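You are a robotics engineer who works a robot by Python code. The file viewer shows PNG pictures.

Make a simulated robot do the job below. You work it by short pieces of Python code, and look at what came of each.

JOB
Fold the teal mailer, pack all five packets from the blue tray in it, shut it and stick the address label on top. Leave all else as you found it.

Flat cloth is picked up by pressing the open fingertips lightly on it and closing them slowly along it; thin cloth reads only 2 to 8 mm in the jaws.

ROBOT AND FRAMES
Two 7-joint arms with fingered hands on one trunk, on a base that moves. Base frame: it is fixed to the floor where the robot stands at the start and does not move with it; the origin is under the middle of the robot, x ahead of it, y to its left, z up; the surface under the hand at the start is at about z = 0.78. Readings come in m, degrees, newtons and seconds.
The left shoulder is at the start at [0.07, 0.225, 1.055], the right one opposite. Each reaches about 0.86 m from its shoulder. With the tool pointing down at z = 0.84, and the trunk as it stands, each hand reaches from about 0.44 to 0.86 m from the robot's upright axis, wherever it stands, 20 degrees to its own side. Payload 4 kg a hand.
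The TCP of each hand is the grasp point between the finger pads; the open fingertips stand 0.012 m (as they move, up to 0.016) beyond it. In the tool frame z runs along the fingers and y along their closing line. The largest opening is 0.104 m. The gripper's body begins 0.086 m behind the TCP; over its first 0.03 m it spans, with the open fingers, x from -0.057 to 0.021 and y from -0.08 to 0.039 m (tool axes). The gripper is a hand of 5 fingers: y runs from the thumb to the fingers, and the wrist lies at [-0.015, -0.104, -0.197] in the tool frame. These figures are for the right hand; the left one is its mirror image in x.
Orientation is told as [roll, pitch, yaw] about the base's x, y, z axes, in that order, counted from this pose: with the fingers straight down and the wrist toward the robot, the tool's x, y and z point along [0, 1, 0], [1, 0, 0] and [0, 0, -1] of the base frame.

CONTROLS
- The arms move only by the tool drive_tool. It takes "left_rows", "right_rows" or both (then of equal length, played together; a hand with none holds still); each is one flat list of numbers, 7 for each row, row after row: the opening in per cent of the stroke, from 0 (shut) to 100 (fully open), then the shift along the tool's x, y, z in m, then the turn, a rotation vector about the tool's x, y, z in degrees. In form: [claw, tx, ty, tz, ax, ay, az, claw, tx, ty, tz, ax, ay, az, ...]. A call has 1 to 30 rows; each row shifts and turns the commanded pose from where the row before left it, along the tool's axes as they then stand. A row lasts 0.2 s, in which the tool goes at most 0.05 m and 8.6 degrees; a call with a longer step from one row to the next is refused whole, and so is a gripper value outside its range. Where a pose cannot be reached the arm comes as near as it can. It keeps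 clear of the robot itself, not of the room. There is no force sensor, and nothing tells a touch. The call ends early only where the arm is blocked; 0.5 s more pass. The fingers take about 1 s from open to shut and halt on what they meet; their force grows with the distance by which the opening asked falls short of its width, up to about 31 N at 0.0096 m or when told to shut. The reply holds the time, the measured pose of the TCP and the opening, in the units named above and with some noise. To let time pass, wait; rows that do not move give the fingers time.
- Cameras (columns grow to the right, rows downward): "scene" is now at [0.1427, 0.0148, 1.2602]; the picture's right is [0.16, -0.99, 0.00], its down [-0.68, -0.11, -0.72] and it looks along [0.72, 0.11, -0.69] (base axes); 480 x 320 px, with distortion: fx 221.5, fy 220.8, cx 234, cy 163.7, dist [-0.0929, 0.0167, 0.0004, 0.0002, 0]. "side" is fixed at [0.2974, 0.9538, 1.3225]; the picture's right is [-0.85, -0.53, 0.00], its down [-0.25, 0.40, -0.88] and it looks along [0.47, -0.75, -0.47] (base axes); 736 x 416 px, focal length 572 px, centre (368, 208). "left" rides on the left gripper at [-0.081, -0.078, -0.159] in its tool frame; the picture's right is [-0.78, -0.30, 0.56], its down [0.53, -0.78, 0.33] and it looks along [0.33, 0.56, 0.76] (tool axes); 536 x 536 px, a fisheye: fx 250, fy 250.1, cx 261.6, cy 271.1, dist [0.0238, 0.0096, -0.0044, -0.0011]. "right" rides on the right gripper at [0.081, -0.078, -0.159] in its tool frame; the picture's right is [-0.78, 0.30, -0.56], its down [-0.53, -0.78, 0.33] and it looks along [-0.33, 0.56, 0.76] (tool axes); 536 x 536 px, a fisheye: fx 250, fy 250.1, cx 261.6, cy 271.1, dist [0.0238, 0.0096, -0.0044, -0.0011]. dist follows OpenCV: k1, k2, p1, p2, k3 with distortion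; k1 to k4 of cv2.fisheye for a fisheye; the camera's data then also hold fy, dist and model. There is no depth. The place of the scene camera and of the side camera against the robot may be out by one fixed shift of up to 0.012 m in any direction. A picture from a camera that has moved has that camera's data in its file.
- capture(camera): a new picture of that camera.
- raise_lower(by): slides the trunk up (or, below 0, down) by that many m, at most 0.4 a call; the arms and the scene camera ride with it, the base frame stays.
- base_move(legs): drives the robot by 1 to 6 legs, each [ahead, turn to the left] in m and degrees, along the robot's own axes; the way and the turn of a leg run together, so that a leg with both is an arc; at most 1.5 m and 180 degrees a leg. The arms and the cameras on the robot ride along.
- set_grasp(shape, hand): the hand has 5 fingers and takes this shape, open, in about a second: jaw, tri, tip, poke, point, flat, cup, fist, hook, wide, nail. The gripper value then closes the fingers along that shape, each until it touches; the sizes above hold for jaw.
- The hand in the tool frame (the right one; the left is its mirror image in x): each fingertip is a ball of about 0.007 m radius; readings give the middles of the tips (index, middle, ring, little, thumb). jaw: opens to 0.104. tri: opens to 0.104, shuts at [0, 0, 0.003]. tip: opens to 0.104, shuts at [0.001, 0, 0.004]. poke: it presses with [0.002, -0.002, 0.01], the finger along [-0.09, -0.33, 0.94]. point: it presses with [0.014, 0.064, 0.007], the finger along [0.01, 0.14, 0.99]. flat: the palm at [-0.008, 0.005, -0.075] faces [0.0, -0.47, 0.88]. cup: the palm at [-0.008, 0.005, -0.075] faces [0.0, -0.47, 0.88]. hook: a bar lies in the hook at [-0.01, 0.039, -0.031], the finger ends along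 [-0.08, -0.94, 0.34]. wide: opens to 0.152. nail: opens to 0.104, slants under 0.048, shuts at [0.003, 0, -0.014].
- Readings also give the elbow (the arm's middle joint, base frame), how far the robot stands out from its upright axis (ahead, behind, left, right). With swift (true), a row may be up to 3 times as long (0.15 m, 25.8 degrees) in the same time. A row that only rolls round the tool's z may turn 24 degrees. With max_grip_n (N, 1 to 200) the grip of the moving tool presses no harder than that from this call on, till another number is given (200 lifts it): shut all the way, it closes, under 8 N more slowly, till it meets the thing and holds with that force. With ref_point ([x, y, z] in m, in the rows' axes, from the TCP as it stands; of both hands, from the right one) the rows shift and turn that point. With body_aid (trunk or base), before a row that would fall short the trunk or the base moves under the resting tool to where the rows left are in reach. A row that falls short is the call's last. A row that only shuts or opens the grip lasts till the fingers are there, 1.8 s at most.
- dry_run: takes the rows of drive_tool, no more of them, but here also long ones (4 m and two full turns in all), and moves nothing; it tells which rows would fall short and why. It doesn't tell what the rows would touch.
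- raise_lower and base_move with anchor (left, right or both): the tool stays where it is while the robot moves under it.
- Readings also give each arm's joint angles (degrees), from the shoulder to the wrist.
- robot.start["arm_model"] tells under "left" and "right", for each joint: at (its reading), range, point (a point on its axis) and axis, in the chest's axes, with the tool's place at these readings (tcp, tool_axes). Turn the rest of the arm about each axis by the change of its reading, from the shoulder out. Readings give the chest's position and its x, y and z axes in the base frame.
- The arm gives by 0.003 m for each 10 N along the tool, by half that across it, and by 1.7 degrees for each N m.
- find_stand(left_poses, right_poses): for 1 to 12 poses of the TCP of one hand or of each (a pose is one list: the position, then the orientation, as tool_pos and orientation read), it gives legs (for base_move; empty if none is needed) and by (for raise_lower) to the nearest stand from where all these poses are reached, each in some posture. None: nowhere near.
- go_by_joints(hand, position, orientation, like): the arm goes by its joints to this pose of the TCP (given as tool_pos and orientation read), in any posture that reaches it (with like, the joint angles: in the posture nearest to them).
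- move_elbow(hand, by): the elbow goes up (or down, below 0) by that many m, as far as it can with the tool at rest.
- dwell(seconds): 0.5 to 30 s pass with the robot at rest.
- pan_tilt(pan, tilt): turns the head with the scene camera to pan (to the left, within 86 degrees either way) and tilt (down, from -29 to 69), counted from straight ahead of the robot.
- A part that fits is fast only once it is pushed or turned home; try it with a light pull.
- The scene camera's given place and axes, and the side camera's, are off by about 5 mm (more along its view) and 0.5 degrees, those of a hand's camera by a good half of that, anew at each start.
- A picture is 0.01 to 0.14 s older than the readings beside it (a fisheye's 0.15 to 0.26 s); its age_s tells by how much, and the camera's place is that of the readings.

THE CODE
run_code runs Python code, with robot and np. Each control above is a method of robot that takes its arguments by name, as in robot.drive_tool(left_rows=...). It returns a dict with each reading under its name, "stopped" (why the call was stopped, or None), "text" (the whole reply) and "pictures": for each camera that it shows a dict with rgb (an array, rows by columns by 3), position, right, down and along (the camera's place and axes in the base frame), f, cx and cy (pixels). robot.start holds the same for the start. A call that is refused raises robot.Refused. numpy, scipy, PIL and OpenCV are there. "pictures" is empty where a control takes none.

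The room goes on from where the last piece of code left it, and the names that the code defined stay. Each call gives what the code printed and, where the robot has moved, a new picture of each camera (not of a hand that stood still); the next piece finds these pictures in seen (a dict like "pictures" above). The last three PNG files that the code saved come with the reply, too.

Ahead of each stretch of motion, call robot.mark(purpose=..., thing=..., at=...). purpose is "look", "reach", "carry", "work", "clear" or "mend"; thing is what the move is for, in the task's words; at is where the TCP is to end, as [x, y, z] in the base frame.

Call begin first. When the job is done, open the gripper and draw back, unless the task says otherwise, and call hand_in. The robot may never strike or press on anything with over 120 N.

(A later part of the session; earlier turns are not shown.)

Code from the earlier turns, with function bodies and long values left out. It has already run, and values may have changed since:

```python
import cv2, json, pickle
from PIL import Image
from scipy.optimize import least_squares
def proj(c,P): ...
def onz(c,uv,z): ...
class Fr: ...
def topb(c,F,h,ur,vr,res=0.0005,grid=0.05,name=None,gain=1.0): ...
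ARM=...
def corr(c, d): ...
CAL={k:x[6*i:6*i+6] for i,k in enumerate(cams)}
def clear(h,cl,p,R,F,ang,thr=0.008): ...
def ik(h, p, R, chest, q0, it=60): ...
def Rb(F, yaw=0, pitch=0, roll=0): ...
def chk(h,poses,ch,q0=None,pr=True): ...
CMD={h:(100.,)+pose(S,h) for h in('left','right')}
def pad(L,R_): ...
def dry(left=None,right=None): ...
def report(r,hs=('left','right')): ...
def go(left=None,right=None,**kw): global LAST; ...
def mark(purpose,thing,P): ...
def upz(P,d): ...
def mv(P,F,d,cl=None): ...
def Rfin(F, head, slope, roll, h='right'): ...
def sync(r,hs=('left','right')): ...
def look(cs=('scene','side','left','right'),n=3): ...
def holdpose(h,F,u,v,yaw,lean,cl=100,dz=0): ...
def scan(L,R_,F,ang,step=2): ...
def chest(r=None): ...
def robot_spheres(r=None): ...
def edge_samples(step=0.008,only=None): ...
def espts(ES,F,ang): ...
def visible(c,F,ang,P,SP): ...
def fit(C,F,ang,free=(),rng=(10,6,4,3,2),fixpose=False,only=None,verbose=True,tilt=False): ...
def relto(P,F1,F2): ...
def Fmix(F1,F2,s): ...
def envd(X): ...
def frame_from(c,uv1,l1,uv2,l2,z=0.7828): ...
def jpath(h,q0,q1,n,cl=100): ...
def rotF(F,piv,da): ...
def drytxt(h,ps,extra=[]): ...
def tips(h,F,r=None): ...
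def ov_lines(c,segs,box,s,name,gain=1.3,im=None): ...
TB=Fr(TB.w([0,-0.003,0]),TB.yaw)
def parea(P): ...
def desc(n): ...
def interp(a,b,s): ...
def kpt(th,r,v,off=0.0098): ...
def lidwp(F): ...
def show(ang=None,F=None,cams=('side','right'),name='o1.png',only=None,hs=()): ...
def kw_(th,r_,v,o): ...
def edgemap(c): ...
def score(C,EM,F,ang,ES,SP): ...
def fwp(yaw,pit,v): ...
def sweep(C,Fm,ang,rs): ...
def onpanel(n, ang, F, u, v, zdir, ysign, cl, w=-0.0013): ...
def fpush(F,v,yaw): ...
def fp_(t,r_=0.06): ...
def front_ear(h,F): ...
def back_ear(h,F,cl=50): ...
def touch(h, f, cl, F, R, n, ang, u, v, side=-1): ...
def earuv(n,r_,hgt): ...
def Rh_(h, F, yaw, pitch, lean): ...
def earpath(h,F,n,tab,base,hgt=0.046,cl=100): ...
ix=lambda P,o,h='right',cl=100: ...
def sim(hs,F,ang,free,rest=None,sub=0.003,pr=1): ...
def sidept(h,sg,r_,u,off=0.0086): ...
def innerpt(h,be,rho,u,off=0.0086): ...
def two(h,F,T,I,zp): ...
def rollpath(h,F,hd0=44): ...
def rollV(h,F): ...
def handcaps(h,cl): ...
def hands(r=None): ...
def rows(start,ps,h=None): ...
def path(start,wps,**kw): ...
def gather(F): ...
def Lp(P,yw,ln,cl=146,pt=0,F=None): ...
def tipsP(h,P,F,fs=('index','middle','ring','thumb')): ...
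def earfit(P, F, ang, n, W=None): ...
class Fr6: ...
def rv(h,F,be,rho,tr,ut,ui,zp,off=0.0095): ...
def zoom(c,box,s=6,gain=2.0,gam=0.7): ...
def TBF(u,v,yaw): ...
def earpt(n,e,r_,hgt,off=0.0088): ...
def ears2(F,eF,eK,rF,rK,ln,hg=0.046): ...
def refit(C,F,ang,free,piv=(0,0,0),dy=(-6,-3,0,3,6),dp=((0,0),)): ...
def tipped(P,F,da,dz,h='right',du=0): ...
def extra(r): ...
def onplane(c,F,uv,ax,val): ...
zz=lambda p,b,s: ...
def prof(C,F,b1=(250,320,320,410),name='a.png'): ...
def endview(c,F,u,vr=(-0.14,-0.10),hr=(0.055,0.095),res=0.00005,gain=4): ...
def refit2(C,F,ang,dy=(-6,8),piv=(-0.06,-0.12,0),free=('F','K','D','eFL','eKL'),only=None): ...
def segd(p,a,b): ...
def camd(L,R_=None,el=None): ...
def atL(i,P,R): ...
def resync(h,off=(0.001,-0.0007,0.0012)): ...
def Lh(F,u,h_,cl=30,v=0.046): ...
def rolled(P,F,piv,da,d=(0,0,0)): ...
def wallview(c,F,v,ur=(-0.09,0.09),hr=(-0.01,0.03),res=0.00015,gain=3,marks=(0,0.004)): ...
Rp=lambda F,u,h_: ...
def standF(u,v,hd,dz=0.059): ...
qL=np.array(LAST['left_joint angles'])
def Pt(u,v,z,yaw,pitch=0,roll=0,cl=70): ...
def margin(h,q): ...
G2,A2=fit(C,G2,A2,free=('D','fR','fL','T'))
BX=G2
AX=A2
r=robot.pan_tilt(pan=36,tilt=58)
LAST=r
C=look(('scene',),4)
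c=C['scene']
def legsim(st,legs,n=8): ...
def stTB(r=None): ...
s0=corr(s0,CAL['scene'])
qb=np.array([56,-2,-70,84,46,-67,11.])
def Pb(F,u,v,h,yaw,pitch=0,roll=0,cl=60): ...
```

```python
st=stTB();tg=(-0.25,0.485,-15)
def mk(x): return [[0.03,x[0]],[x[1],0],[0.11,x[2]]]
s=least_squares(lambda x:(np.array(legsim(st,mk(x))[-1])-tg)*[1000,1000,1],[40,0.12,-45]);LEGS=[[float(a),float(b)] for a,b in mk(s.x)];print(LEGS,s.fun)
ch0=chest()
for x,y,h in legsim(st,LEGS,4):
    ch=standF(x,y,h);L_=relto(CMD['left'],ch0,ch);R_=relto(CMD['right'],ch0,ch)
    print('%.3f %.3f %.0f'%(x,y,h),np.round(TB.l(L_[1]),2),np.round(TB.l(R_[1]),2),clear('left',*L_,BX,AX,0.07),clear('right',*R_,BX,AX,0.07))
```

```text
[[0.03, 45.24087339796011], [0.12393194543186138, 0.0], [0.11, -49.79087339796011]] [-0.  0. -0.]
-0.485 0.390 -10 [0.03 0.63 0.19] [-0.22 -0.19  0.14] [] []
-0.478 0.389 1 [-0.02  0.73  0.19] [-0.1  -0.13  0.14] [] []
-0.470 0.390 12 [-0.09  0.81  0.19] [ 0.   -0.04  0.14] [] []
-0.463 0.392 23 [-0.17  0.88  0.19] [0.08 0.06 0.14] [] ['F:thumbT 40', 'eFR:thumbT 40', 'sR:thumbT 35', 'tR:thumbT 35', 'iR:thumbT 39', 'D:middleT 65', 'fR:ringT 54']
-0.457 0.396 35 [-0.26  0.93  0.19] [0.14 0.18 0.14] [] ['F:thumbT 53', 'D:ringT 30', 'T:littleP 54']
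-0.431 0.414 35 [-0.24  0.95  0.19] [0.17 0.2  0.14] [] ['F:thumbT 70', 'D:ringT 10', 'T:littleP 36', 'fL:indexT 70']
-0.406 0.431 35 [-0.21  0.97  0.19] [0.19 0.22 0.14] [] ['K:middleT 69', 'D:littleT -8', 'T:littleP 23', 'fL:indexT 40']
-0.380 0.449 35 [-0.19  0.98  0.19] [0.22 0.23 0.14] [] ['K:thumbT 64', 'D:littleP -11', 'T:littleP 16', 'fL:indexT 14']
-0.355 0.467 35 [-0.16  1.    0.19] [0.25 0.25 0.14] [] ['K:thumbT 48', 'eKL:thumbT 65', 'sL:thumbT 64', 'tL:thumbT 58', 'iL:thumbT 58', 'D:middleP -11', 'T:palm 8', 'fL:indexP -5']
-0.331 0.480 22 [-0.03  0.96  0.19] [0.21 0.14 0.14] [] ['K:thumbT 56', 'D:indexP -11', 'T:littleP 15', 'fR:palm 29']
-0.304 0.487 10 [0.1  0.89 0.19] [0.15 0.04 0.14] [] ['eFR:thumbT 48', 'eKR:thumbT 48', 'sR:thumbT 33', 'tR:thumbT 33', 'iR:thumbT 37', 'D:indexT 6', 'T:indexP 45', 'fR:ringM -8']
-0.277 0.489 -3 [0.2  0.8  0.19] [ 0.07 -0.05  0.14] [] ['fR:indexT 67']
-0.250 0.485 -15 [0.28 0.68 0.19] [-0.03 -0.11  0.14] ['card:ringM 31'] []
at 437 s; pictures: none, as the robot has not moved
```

```python
park2=(80,np.r_[ch0.w([0.20,-0.58,0])[:2],0.92],Rb(ch0,-42,25,0))
PK=path(CMD['right'],[park2+(0.045,)]);print(len(PK),drytxt('right',PK));chk('right',PK,ch0,LAST['right_joint angles'])
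tg=(-0.25,0.478,-15)
def mk(x): return [[0.02,x[0]],[x[1],-12],[0.07,x[2]]]
s=least_squares(lambda x:(np.array(legsim(st,mk(x))[-1])-tg)*[1000,1000,1],[40,0.12,-45]);LEGS=[[float(a),float(b)] for a,b in mk(s.x)];print(LEGS,s.fun)
for x,y,h in legsim(st,LEGS,4):
    ch=standF(x,y,h);L_=relto(CMD['left'],ch0,ch);R_=relto(park2,ch0,ch)
    print('%.3f %.3f %.0f'%(x,y,h),np.round(TB.l(L_[1]),2),np.round(TB.l(R_[1]),2),clear('left',*L_,BX,AX,0.07),clear('right',*R_,BX,AX,0.07))
```

```text
5 every row is in reach
   [-44.  34.  63. 136.  49. -58.  16.] err 0 mm 0 deg elbow [-0.08 -0.42  0.92]
   [-46.  28.  68. 138.  49. -58.  16.] err 0 mm 0 deg elbow [-0.1  -0.4   0.91]
   [-48.  23.  72. 140.  49. -58.  15.] err 0 mm 0 deg elbow [-0.12 -0.37  0.91]
   [-50.  18.  76. 140.  50. -58.  14.] err 0 mm 0 deg elbow [-0.14 -0.35  0.91]
   [-52.  14.  80. 141.  51. -57.  14.] err 0 mm 0 deg elbow [-0.15 -0.32  0.92]
[[0.02, 44.81775070817893], [0.16813122619909604, -12.0], [0.07, -37.36775070817896]] [-0.  0. -0.]
-0.485 0.390 -10 [0.03 0.63 0.19] [-0.39 -0.22  0.14] [] []
-0.480 0.389 1 [-0.02  0.73  0.19] [-0.27 -0.19  0.14] [] []
-0.475 0.390 12 [-0.09  0.81  0.19] [-0.16 -0.14  0.14] [] []
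-0.471 0.391 23 [-0.17  0.88  0.19] [-0.06 -0.06  0.14] [] []
-0.466 0.394 34 [-0.27  0.93  0.19] [0.03 0.03 0.14] [] []
-0.431 0.417 31 [-0.21  0.94  0.19] [0.04 0.03 0.14] [] ['F:thumbT 65', 'eFR:thumbT 66', 'sR:thumbT 63', 'tR:thumbT 64', 'iR:thumbT 70']
-0.395 0.438 28 [-0.14  0.95  0.19] [0.06 0.02 0.14] [] ['F:thumbT 60', 'eFR:thumbT 61', 'sR:thumbT 58', 'tR:thumbT 58', 'iR:thumbT 64']
-0.357 0.457 25 [-0.08  0.95  0.19] [0.07 0.02 0.14] [] ['F:thumbT 60', 'eFR:thumbT 60', 'sR:thumbT 56', 'tR:thumbT 56', 'iR:thumbT 62', 'fR:middleT 56']
-0.319 0.474 22 [-0.02  0.96  0.19] [0.09 0.01 0.14] [] ['F:thumbT 64', 'eFR:thumbT 59', 'sR:thumbT 55', 'tR:thumbT 55', 'iR:thumbT 61', 'fR:indexT 40']
-0.302 0.479 13 [0.08 0.91 0.19] [ 0.02 -0.04  0.14] [] []
-0.285 0.481 4 [0.16 0.84 0.19] [-0.05 -0.08  0.14] [] []
-0.267 0.481 -6 [0.23 0.76 0.19] [-0.13 -0.12  0.14] [] []
-0.250 0.478 -15 [0.28 0.68 0.19] [-0.21 -0.13  0.14] ['card:ringM 31'] []
at 437 s; pictures: scene, side
```

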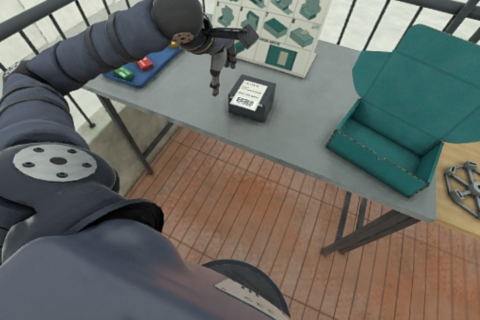

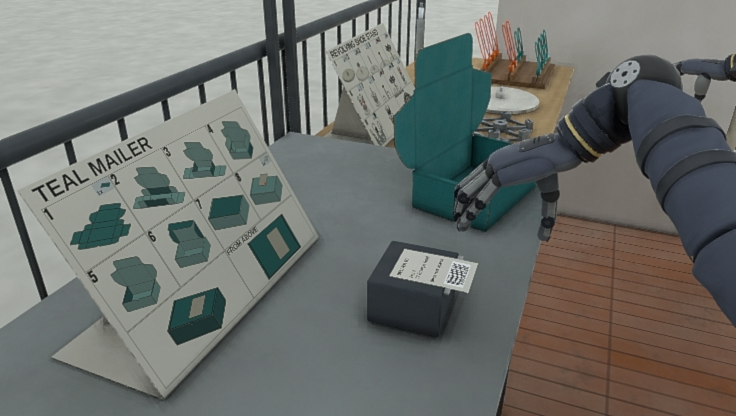

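```python
mark('clear','teal mailer',park2);r=go(right=PK)
ch0=chest();chT=standF(*tg)
robot.mark(purpose='reach',thing='packets in the blue tray',at=[float(x) for x in relto(CMD['left'],ch0,chT)[1]])
r=robot.base_move(legs=LEGS);LAST=r
print(r['stopped'],r['text']);print(stTB())
ch1=chest()
for h in('left','right'): CMD[h]=relto(CMD[h],ch0,ch1)
report(r)
C=look()
Image.fromarray(zoom(C['scene'],(0,0,480,320),2.6,1.1,0.9)).save('a1.png')
show(AX,BX,('scene','side'))
```

```text
t 438.6 rows 5
left pos [0.4918 0.3285 0.9699] err mm [ 1.8 -1.5 -0.1] rot 0.5 w 0.0832 q [ 48.  73. -33. 133.  54. -92.  63.] elb [0.1905, 0.5389, 1.0565]
right pos [ 0.2275 -0.5815  0.921 ] err mm [ 0.7 -1.2  1. ] rot 0.3 w 0.0838 q [-48.  14.  81. 140.  52. -60.  11.] elb [-0.1397, -0.3199, 0.9036]
None time: 443.9
left_tool_pos: [0.7246, 0.4227, 0.9703]
left_orientation: [-0.1, -4.8, 11.6]
left_width: 0.0832
left_shape: jaw
left_fingertips: [[-0.006, 0.0477, 0.0042], [0.011, 0.0481, 0.004], [0.0276, 0.0492, 0.0], [0.0418, 0.0495, -0.0149], [-0.0001, -0.0492, 0.0036]]
left_joint angles: [47.6, 73.1, -32.9, 133.0, 53.7, -91.9, 62.7]
left_elbow: [0.4359, 0.6527, 1.0546]
right_tool_pos: [0.3959, -0.4663, 0.9225]
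right_orientation: [-0.3, -25.0, -46.3]
right_width: 0.0838
right_shape: jaw
right_fingertips: [[0.0068, 0.0482, 0.0036], [-0.0106, 0.0486, 0.0035], [-0.0278, 0.0496, 0.0004], [-0.0417, 0.0488, -0.0148], [0.0, -0.0505, 0.0028]]
right_joint angles: [-48.3, 13.7, 80.8, 140.6, 50.8, -60.7, 11.9]
right_elbow: [0.0505, -0.1838, 0.904]
trunk travel left (down, up): [-0.61, 0.33]
robot x, y, heading: [0.2346, 0.1292, -4.2]
stands out: [0.533, 0.27, 0.614, 0.648]
chest position: [0.2361, 0.1286, 1.1143]
chest axes: [[0.9974, -0.0719, 0.0003], [0.0719, 0.9974, -0.0004], [-0.0003, 0.0004, 1.0]]
head pan, tilt: [35.9, 58.0]
(np.float64(-0.2584471321847443), np.float64(0.47929846345343774), -14.850000000000001)
left pos [0.7246 0.4227 0.9703] err mm [ 2.5 -2.   0.6] rot 0.2 w 0.0832 q [ 48.  73. -33. 133.  54. -92.  63.] elb [0.4359, 0.6527, 1.0546]
right pos [ 0.3959 -0.4663  0.9225] err mm [ 2.2 -2.1  2.8] rot 0.4 w 0.0838 q [-48.  14.  81. 141.  51. -61.  12.] elb [0.0505, -0.1838, 0.904]
at 444 s; pictures: scene, right, left, side, a1.png, o1.png
```

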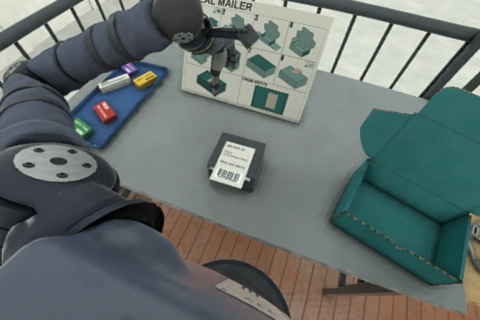

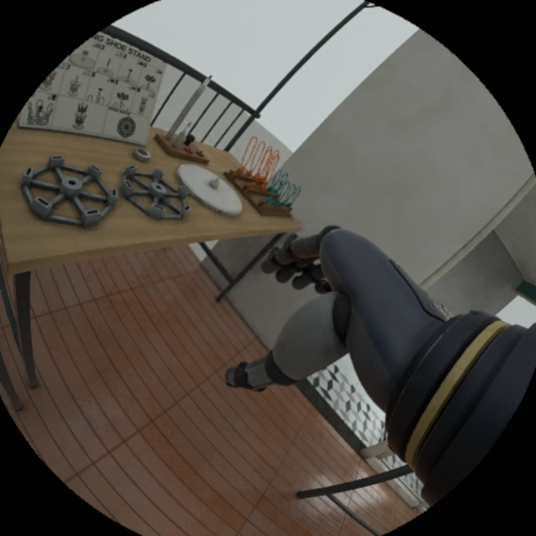

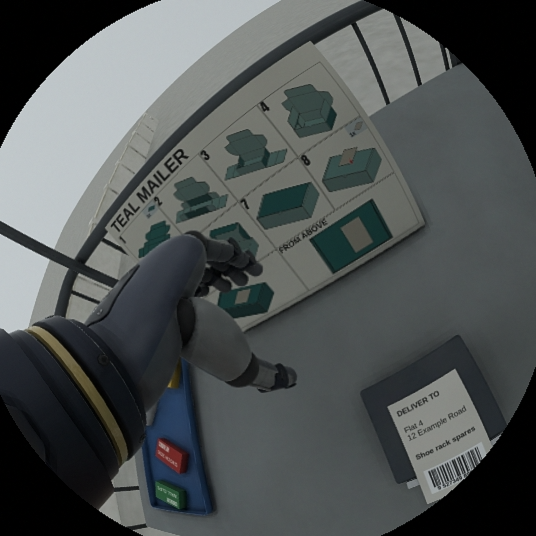

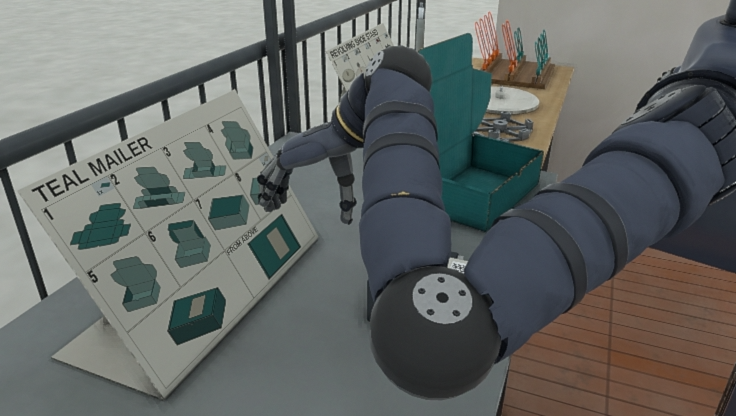

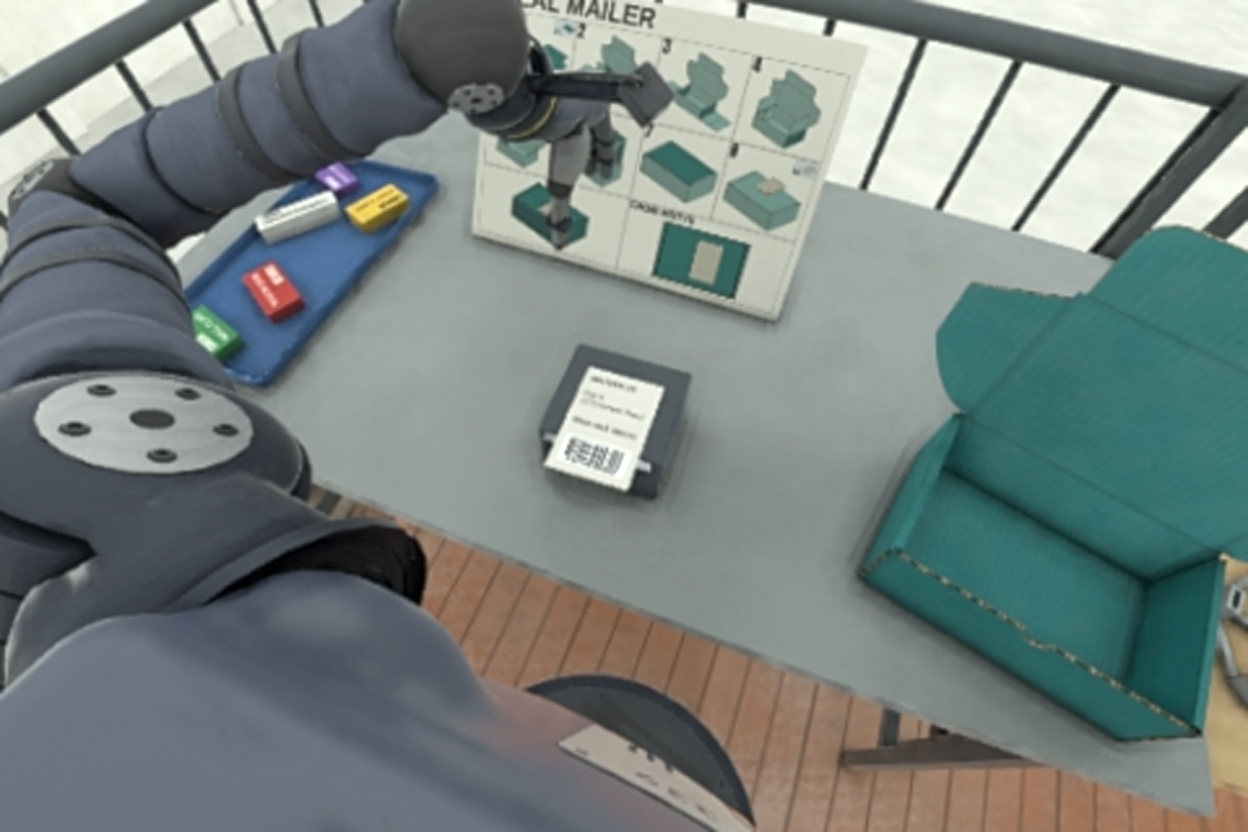

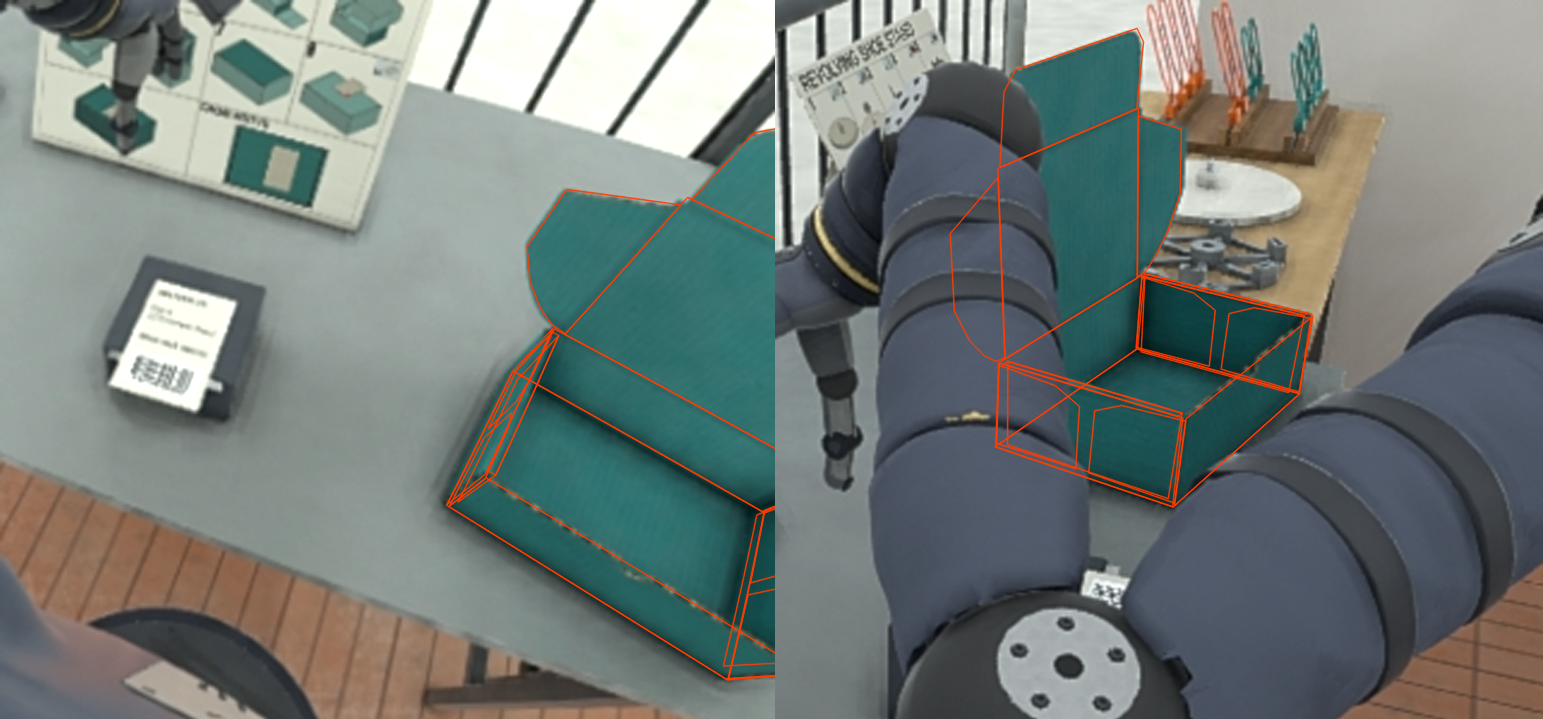

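```python
C=look(('scene','left'),8);CA=C
Image.fromarray(zoom(C['scene'],(60,50,180,160),9,1.15,0.9)).save('a1.png')
Image.fromarray(zoom(C['left'],(130,350,230,530),6,1.8,0.8)).save('a2.png')
ims=[topb(c,TB,0.025,(0.03,0.52),(0.94,1.22),0.0006,0.05,None,g) for c,g in((C['scene'],1.15),(C['left'],1.9),(s0,1.1))]
Image.fromarray(np.hstack(ims)).save('a3.png')
```

```text
at 444 s; pictures: a1.png, a2.png, a3.png
```

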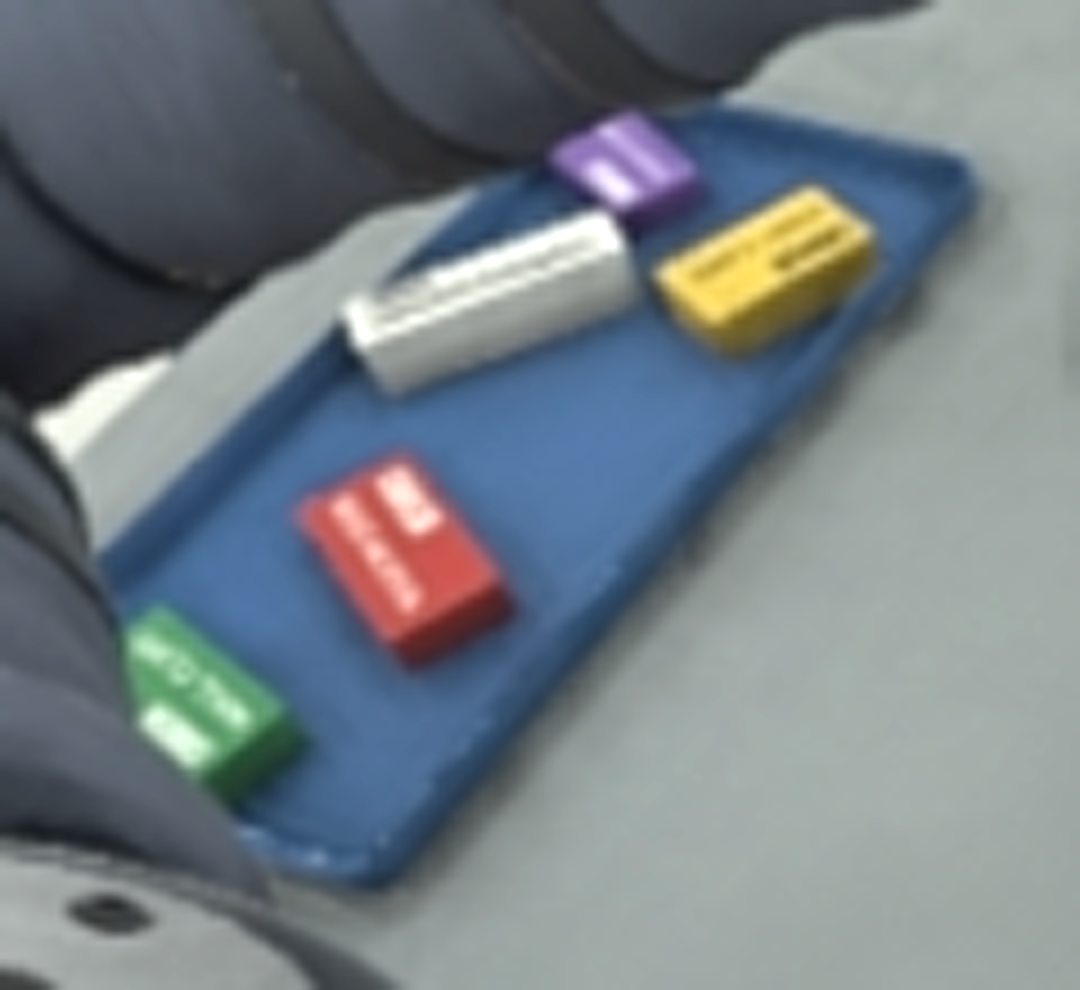

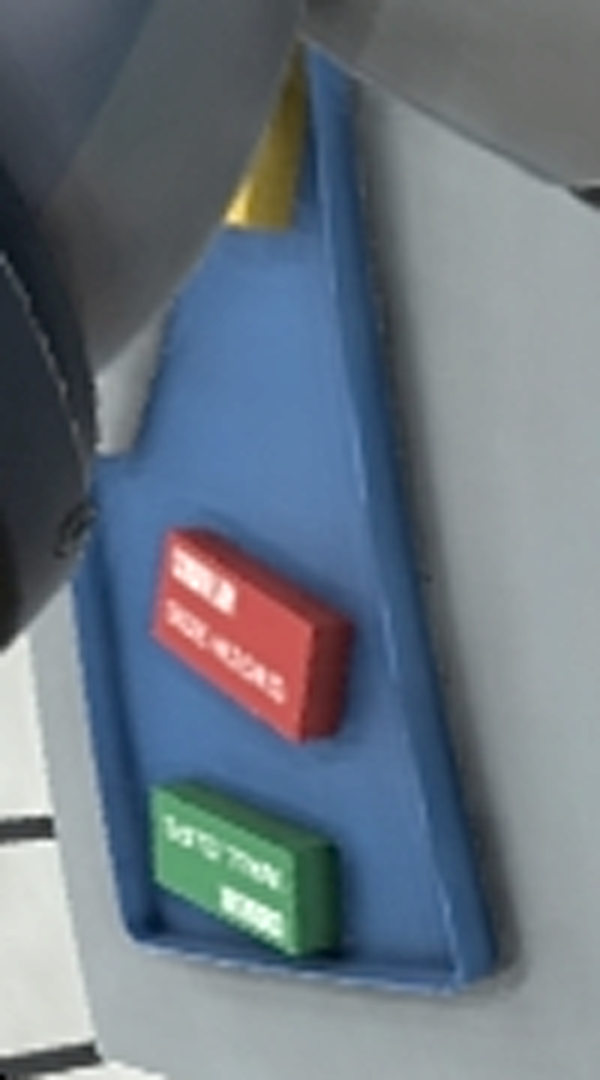

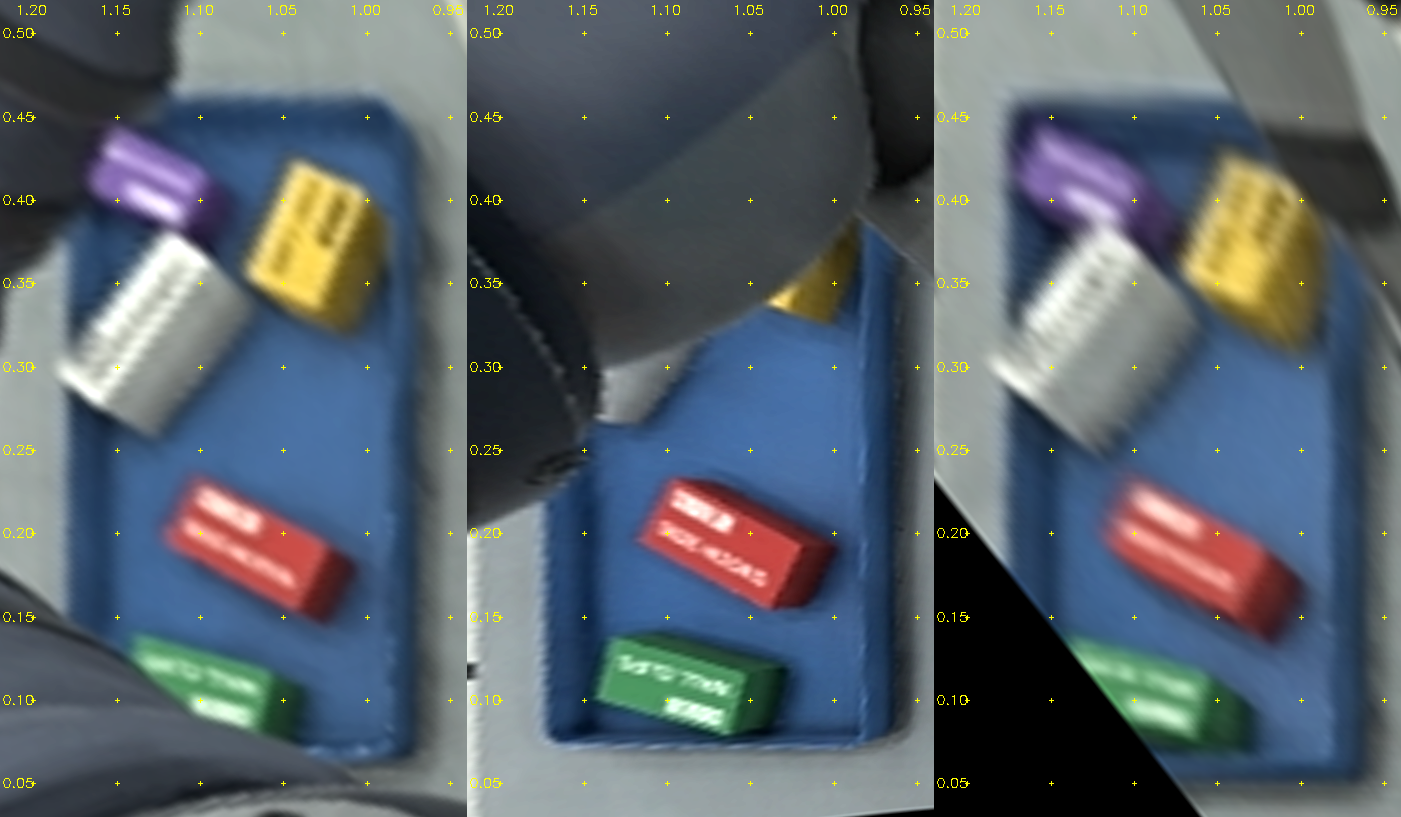

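```python
def cub(x,z0=0.003,F=None):
    F=F or TB
    u,v,az,L,W,H=x;a=np.radians(az);e=np.array([np.cos(a),np.sin(a),0]);n=np.array([-np.sin(a),np.cos(a),0])
    return F.w(np.array([np.array([u,v,z0+H*k])+e*L/2*i+n*W/2*j for k in(1,0) for i,j in((1,1),(1,-1),(-1,-1),(-1,1))]))
def unz(pts,o,s): return (np.array(pts,float)+0.5)/s-0.5+np.array(o)
def fitcub(x0,obs,z0=0.003,prior=None):
    def f(x):
        P=cub(x,z0);out=[]
        for c,top,bot in obs:
            uv=proj(c,P)
            for pts,q in((top,uv[:4]),(bot,uv[4:])):
                for p in pts:
                    d=q-p;out+=list(d[np.argmin((d**2).sum(1))])
        if prior is not None: out+=list((np.array(x)-x0)*prior)
        return np.array(out)
    s=least_squares(f,x0,x_scale=[.01,.01,5,.01,.01,.01]);return s.x,np.sqrt((s.fun**2).mean())
S=lambda p:unz(p,(60,50),9);Lz=lambda p:unz(p,(130,350),6)
cs,cl_=CA['scene'],CA['left']
OBS=dict(red=[(cs,S([(298,510),(405,452),(505,580),(388,640)]),S([(410,668),(518,608)])),(cl_,Lz([(172,533),(152,632),(300,738),(320,625)]),Lz([(205,528),(352,625),(335,735)]))],
 green=[(cs,S([(160,603),(290,712),(205,778)]),S([(310,740),(228,808)])),(cl_,Lz([(155,788),(155,880),(295,955),(298,848)]),Lz([(190,782),(332,843),(336,945)]))],
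 yellow=[(cs,S([(655,272),(815,185),(875,235),(715,325)]),S([(735,357),(878,268),(675,312)]))],
 white=[(cs,S([(343,305),(600,208),(625,238),(362,340)]),S([(392,397),(640,295)]))],
 purple=[(cs,S([(550,158),(635,112),(698,168),(617,213)]),S([(632,238),(703,198)]))])
PK0=dict(red=[0.195,1.07,62,0.088,0.044,0.022],green=[0.11,1.095,76,0.08,0.042,0.025],yellow=[0.375,1.035,-25,0.075,0.042,0.025],white=[0.315,1.115,-35,0.11,0.025,0.042],purple=[0.41,1.125,58,0.065,0.04,0.022])
PKT={}
for k in OBS:
    PKT[k],e=fitcub(PK0[k],OBS[k]);print(k,np.round(PKT[k],4),'rms %.2f'%e)
    if len(OBS[k])>1:
        for o in OBS[k]: print('    ',np.round(fitcub(PK0[k],[o])[0],4))
def drawcub(c,box,s,gain=1.2,gam=0.9,items=None,hs=()):
    im=np.ascontiguousarray(zoom(c,box,s,gain,gam))
    def line(a,b,col):
        uv=proj(c,np.linspace(a,b,6))
        if (uv<-5000).any(): return
        uv=(uv+0.5-box[:2])*s-0.5;cv2.polylines(im,[np.round(uv*16).astype(np.int32)],False,col,1,cv2.LINE_AA,4)
    for P in (items if items is not None else [cub(x) for x in PKT.values()]):
        for i in range(4):
            line(P[i],P[(i+1)%4],(255,0,255));line(P[i],P[i+4],(255,0,255));line(P[i+4],P[(i+1)%4+4],(255,128,0))
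    for h,cl,p,R in hs:
        for n,a,b,r in handcaps(h,cl): line(R@a+p,R@b+p,(255,255,0))
    return im
Image.fromarray(drawcub(cs,(60,50,180,160),8)).save('a1.png')
Image.fromarray(drawcub(cl_,(130,350,230,530),5,1.8,0.8)).save('a2.png')
print(proj(s0,cub(PKT['white'])).round(),proj(s0,cub(PKT['green'])).round())
```

```text
red [ 0.1952  1.076  62.3531  0.0894  0.0427  0.0159] rms 0.58
     [ 0.1993  1.0801 62.4359  0.0903  0.0439  0.0144]
     [ 0.1945  1.0766 62.3446  0.0902  0.0426  0.0146]
green [ 0.1087  1.1044 75.7744  0.0842  0.0382  0.0176] rms 0.69
     [ 0.1144  1.1092 74.0539  0.0885  0.0353  0.0151]
     [ 0.1074  1.1062 75.1897  0.0846  0.0394  0.0159]
yellow [  0.3835   1.0401 -22.8744   0.0747   0.0447   0.0179] rms 0.32
white [  0.3115   1.1139 -35.3311   0.1044   0.026    0.0435] rms 0.25
purple [ 0.4208  1.1409 65.7271  0.0577  0.0393  0.0138] rms 0.29
[[ 47. 120.]
 [ 50. 122.]
 [ 22. 135.]
 [ 19. 133.]
 [ 53. 129.]
 [ 56. 131.]
 [ 29. 145.]
 [ 27. 142.]] [[ -9. 172.]
 [  1. 164.]
 [ 19. 168.]
 [  9. 177.]
 [ -5. 176.]
 [  5. 168.]
 [ 23. 172.]
 [ 13. 180.]]
at 444 s; pictures: a1.png, a2.png
```

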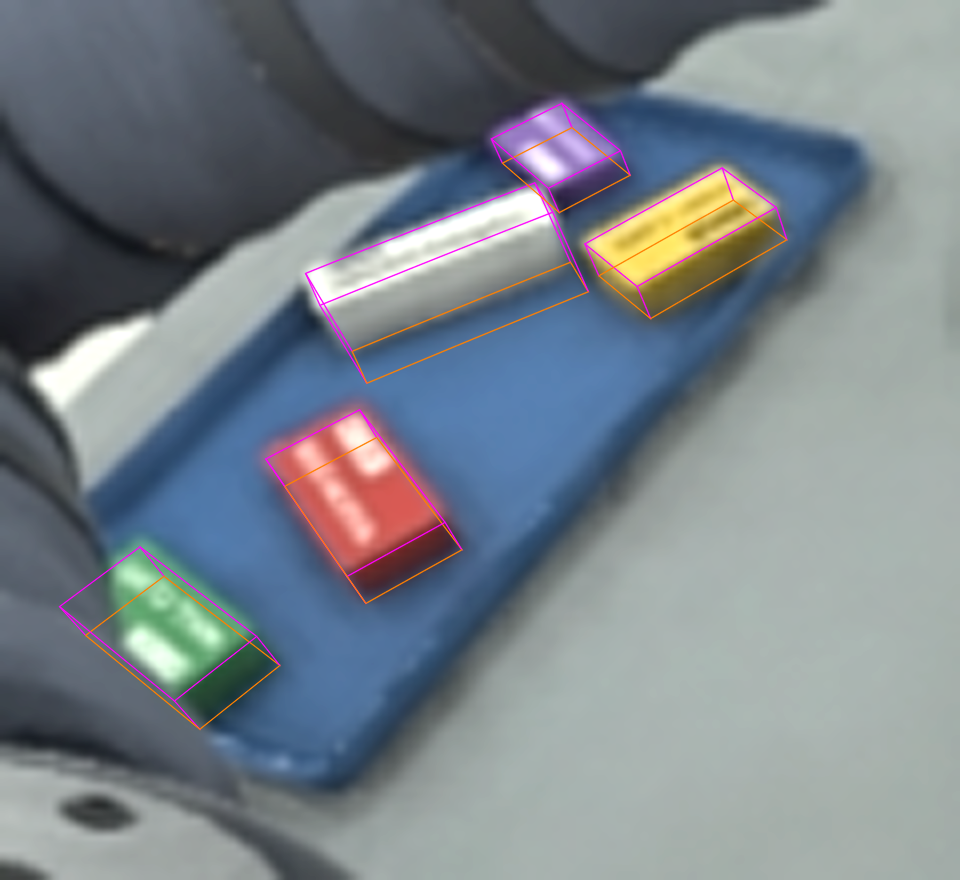

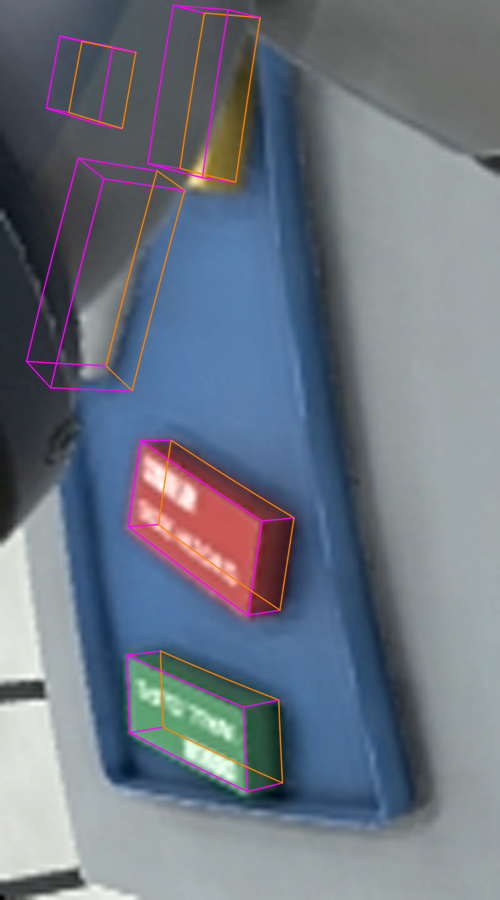

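```python
PKT['white'],e=fitcub([0.32,1.125,-35,0.105,0.025,0.03],OBS['white']);print(PKT['white'],e)
resync('left',(0.001,-0.001,0.0))
Z0=0.003
def gpose(k,h,cl,roll=0,flip=False,dyaw=0,F=TB):
    u,v,az,L,W,H=PKT[k];yaw=(az-90+90)%180-90 if not flip else az
    return (cl,TB.w([u,v,h]),Rb(TB,yaw+dyaw,0,roll))
for k in PKT: print(k,(PKT[k][2])%180-90)
ch=chest();q0=LAST['left_joint angles']
hov=gpose('red',0.085,68,8)
AP=path(CMD['left'],[(72,TB.w([0.215,0.93,0.15]),Rb(TB,-18,2,6),0.047),hov+(0.035,)])
print(len(AP),drytxt('left',AP,[gpose('red',0.016,62,8)]))
chk('left',AP+[gpose('red',0.016,62,8)],ch,q0)
Image.fromarray(drawcub(cs,(60,50,180,160),8)).save('a1.png')
```

```text
[  0.3268   1.1353 -35.8423   0.1068   0.0269   0.0271] 0.25641225816517255
red -27.64691461815835
green -14.225607977510947
yellow 67.12564266843543
white 54.157713192924405
purple -24.272913645350798
11 every row is in reach
   [ 45.  92. -37. 134.  61. -73.  59.] err 0 mm 0 deg elbow [0.36 0.68 1.12]
   [ 47. 105. -45. 133.  67. -57.  50.] err 0 mm 0 deg elbow [0.3  0.67 1.18]
   [ 49. 114. -53. 131.  74. -45.  38.] err 0 mm 0 deg elbow [0.26 0.66 1.2 ]
   [ 50. 120. -60. 127.  82. -38.  23.] err 0 mm 0 deg elbow [0.24 0.65 1.22]
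   [ 54. 122. -66. 122.  92. -34.   6.] err 0 mm 0 deg elbow [0.22 0.65 1.22]
   [ 59. 123. -72. 117. 101. -35. -10.] err 0 mm 0 deg elbow [0.21 0.64 1.2 ]
   [ 64. 123. -78. 111. 108. -37. -24.] err 0 mm 0 deg elbow [0.2  0.65 1.19]
   [ 68. 122. -83. 106. 114. -39. -35.] err 0 mm 0 deg elbow [0.2  0.65 1.18]
   [ 72. 121. -87.  99. 118. -42. -46.] err 0 mm 0 deg elbow [0.2  0.65 1.16]
   [ 76. 120. -91.  93. 122. -44. -54.] err 0 mm 0 deg elbow [0.2  0.65 1.15]
   [ 79. 118. -95.  86. 125. -47. -62.] err 0 mm 0 deg elbow [0.21 0.66 1.14]
   [  85.  114. -110.   83.  130.  -39.  -70.] err 0 mm 0 deg elbow [0.23 0.66 1.12]
at 444 s; pictures: scene, side, a1.png
```

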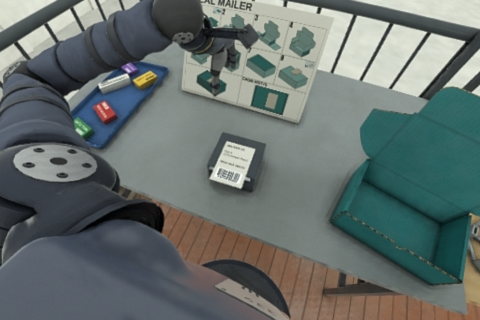

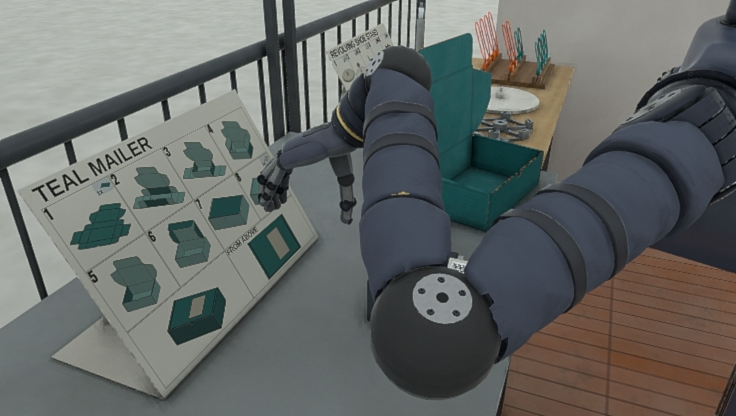

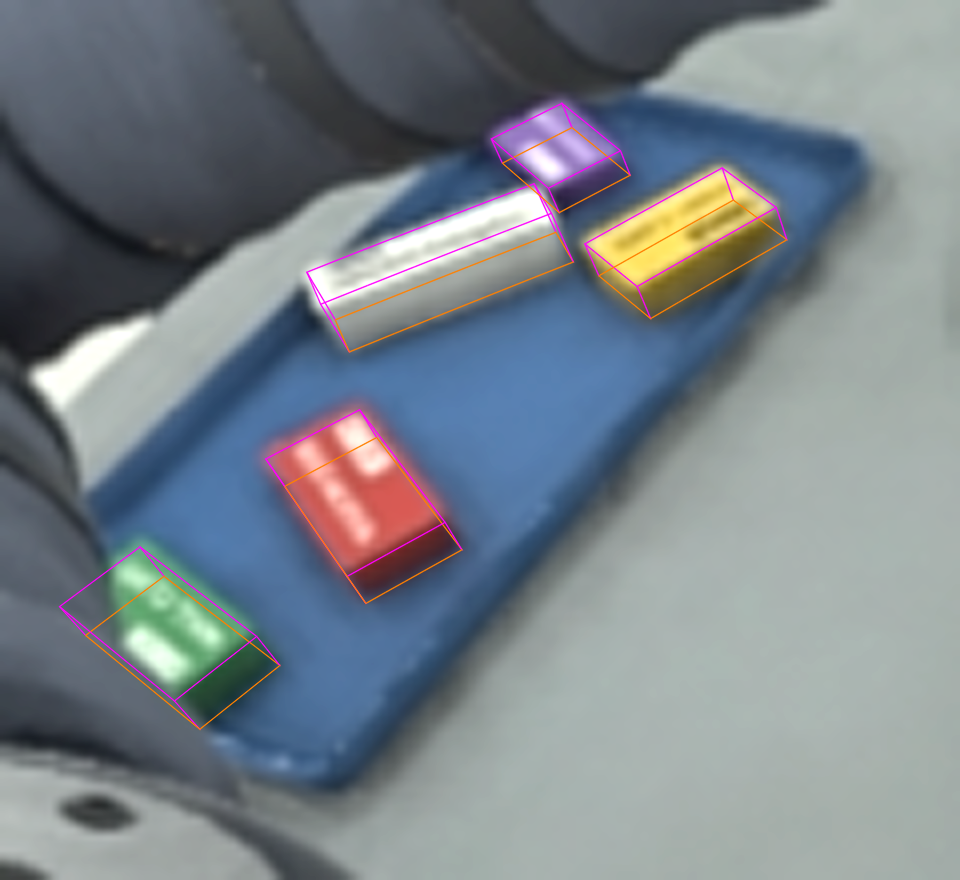

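```python
mark('reach','red packet',gpose('red',0.016,62,8))
r=go(left=AP)
C=look(('scene','left'),5);CB=C
Image.fromarray(drawcub(C['left'],(100,150,480,536),2.6,1.4,0.85,hs=hands()[:1])).save('a1.png')
Image.fromarray(topb(C['left'],TB,0.019,(0.03,0.52),(0.94,1.22),0.0005,0.05,None,1.5)).save('a2.png')
```

```text
t 446.8 rows 11
left pos [0.5697 0.799  0.8658] err mm [-0.4 -0.5  0.8] rot 0.2 w 0.0732 q [ 73. 117. -93.  86. 129. -45. -64.] elb [0.2171, 0.6576, 1.1506]
right pos [ 0.3957 -0.4662  0.9207] err mm [ 2. -2.  1.] rot 0.4 w 0.0838 q [-48.  14.  81. 141.  51. -61.  12.] elb [0.0482, -0.1797, 0.9047]
at 447 s; pictures: scene, left, side, a1.png, a2.png
```

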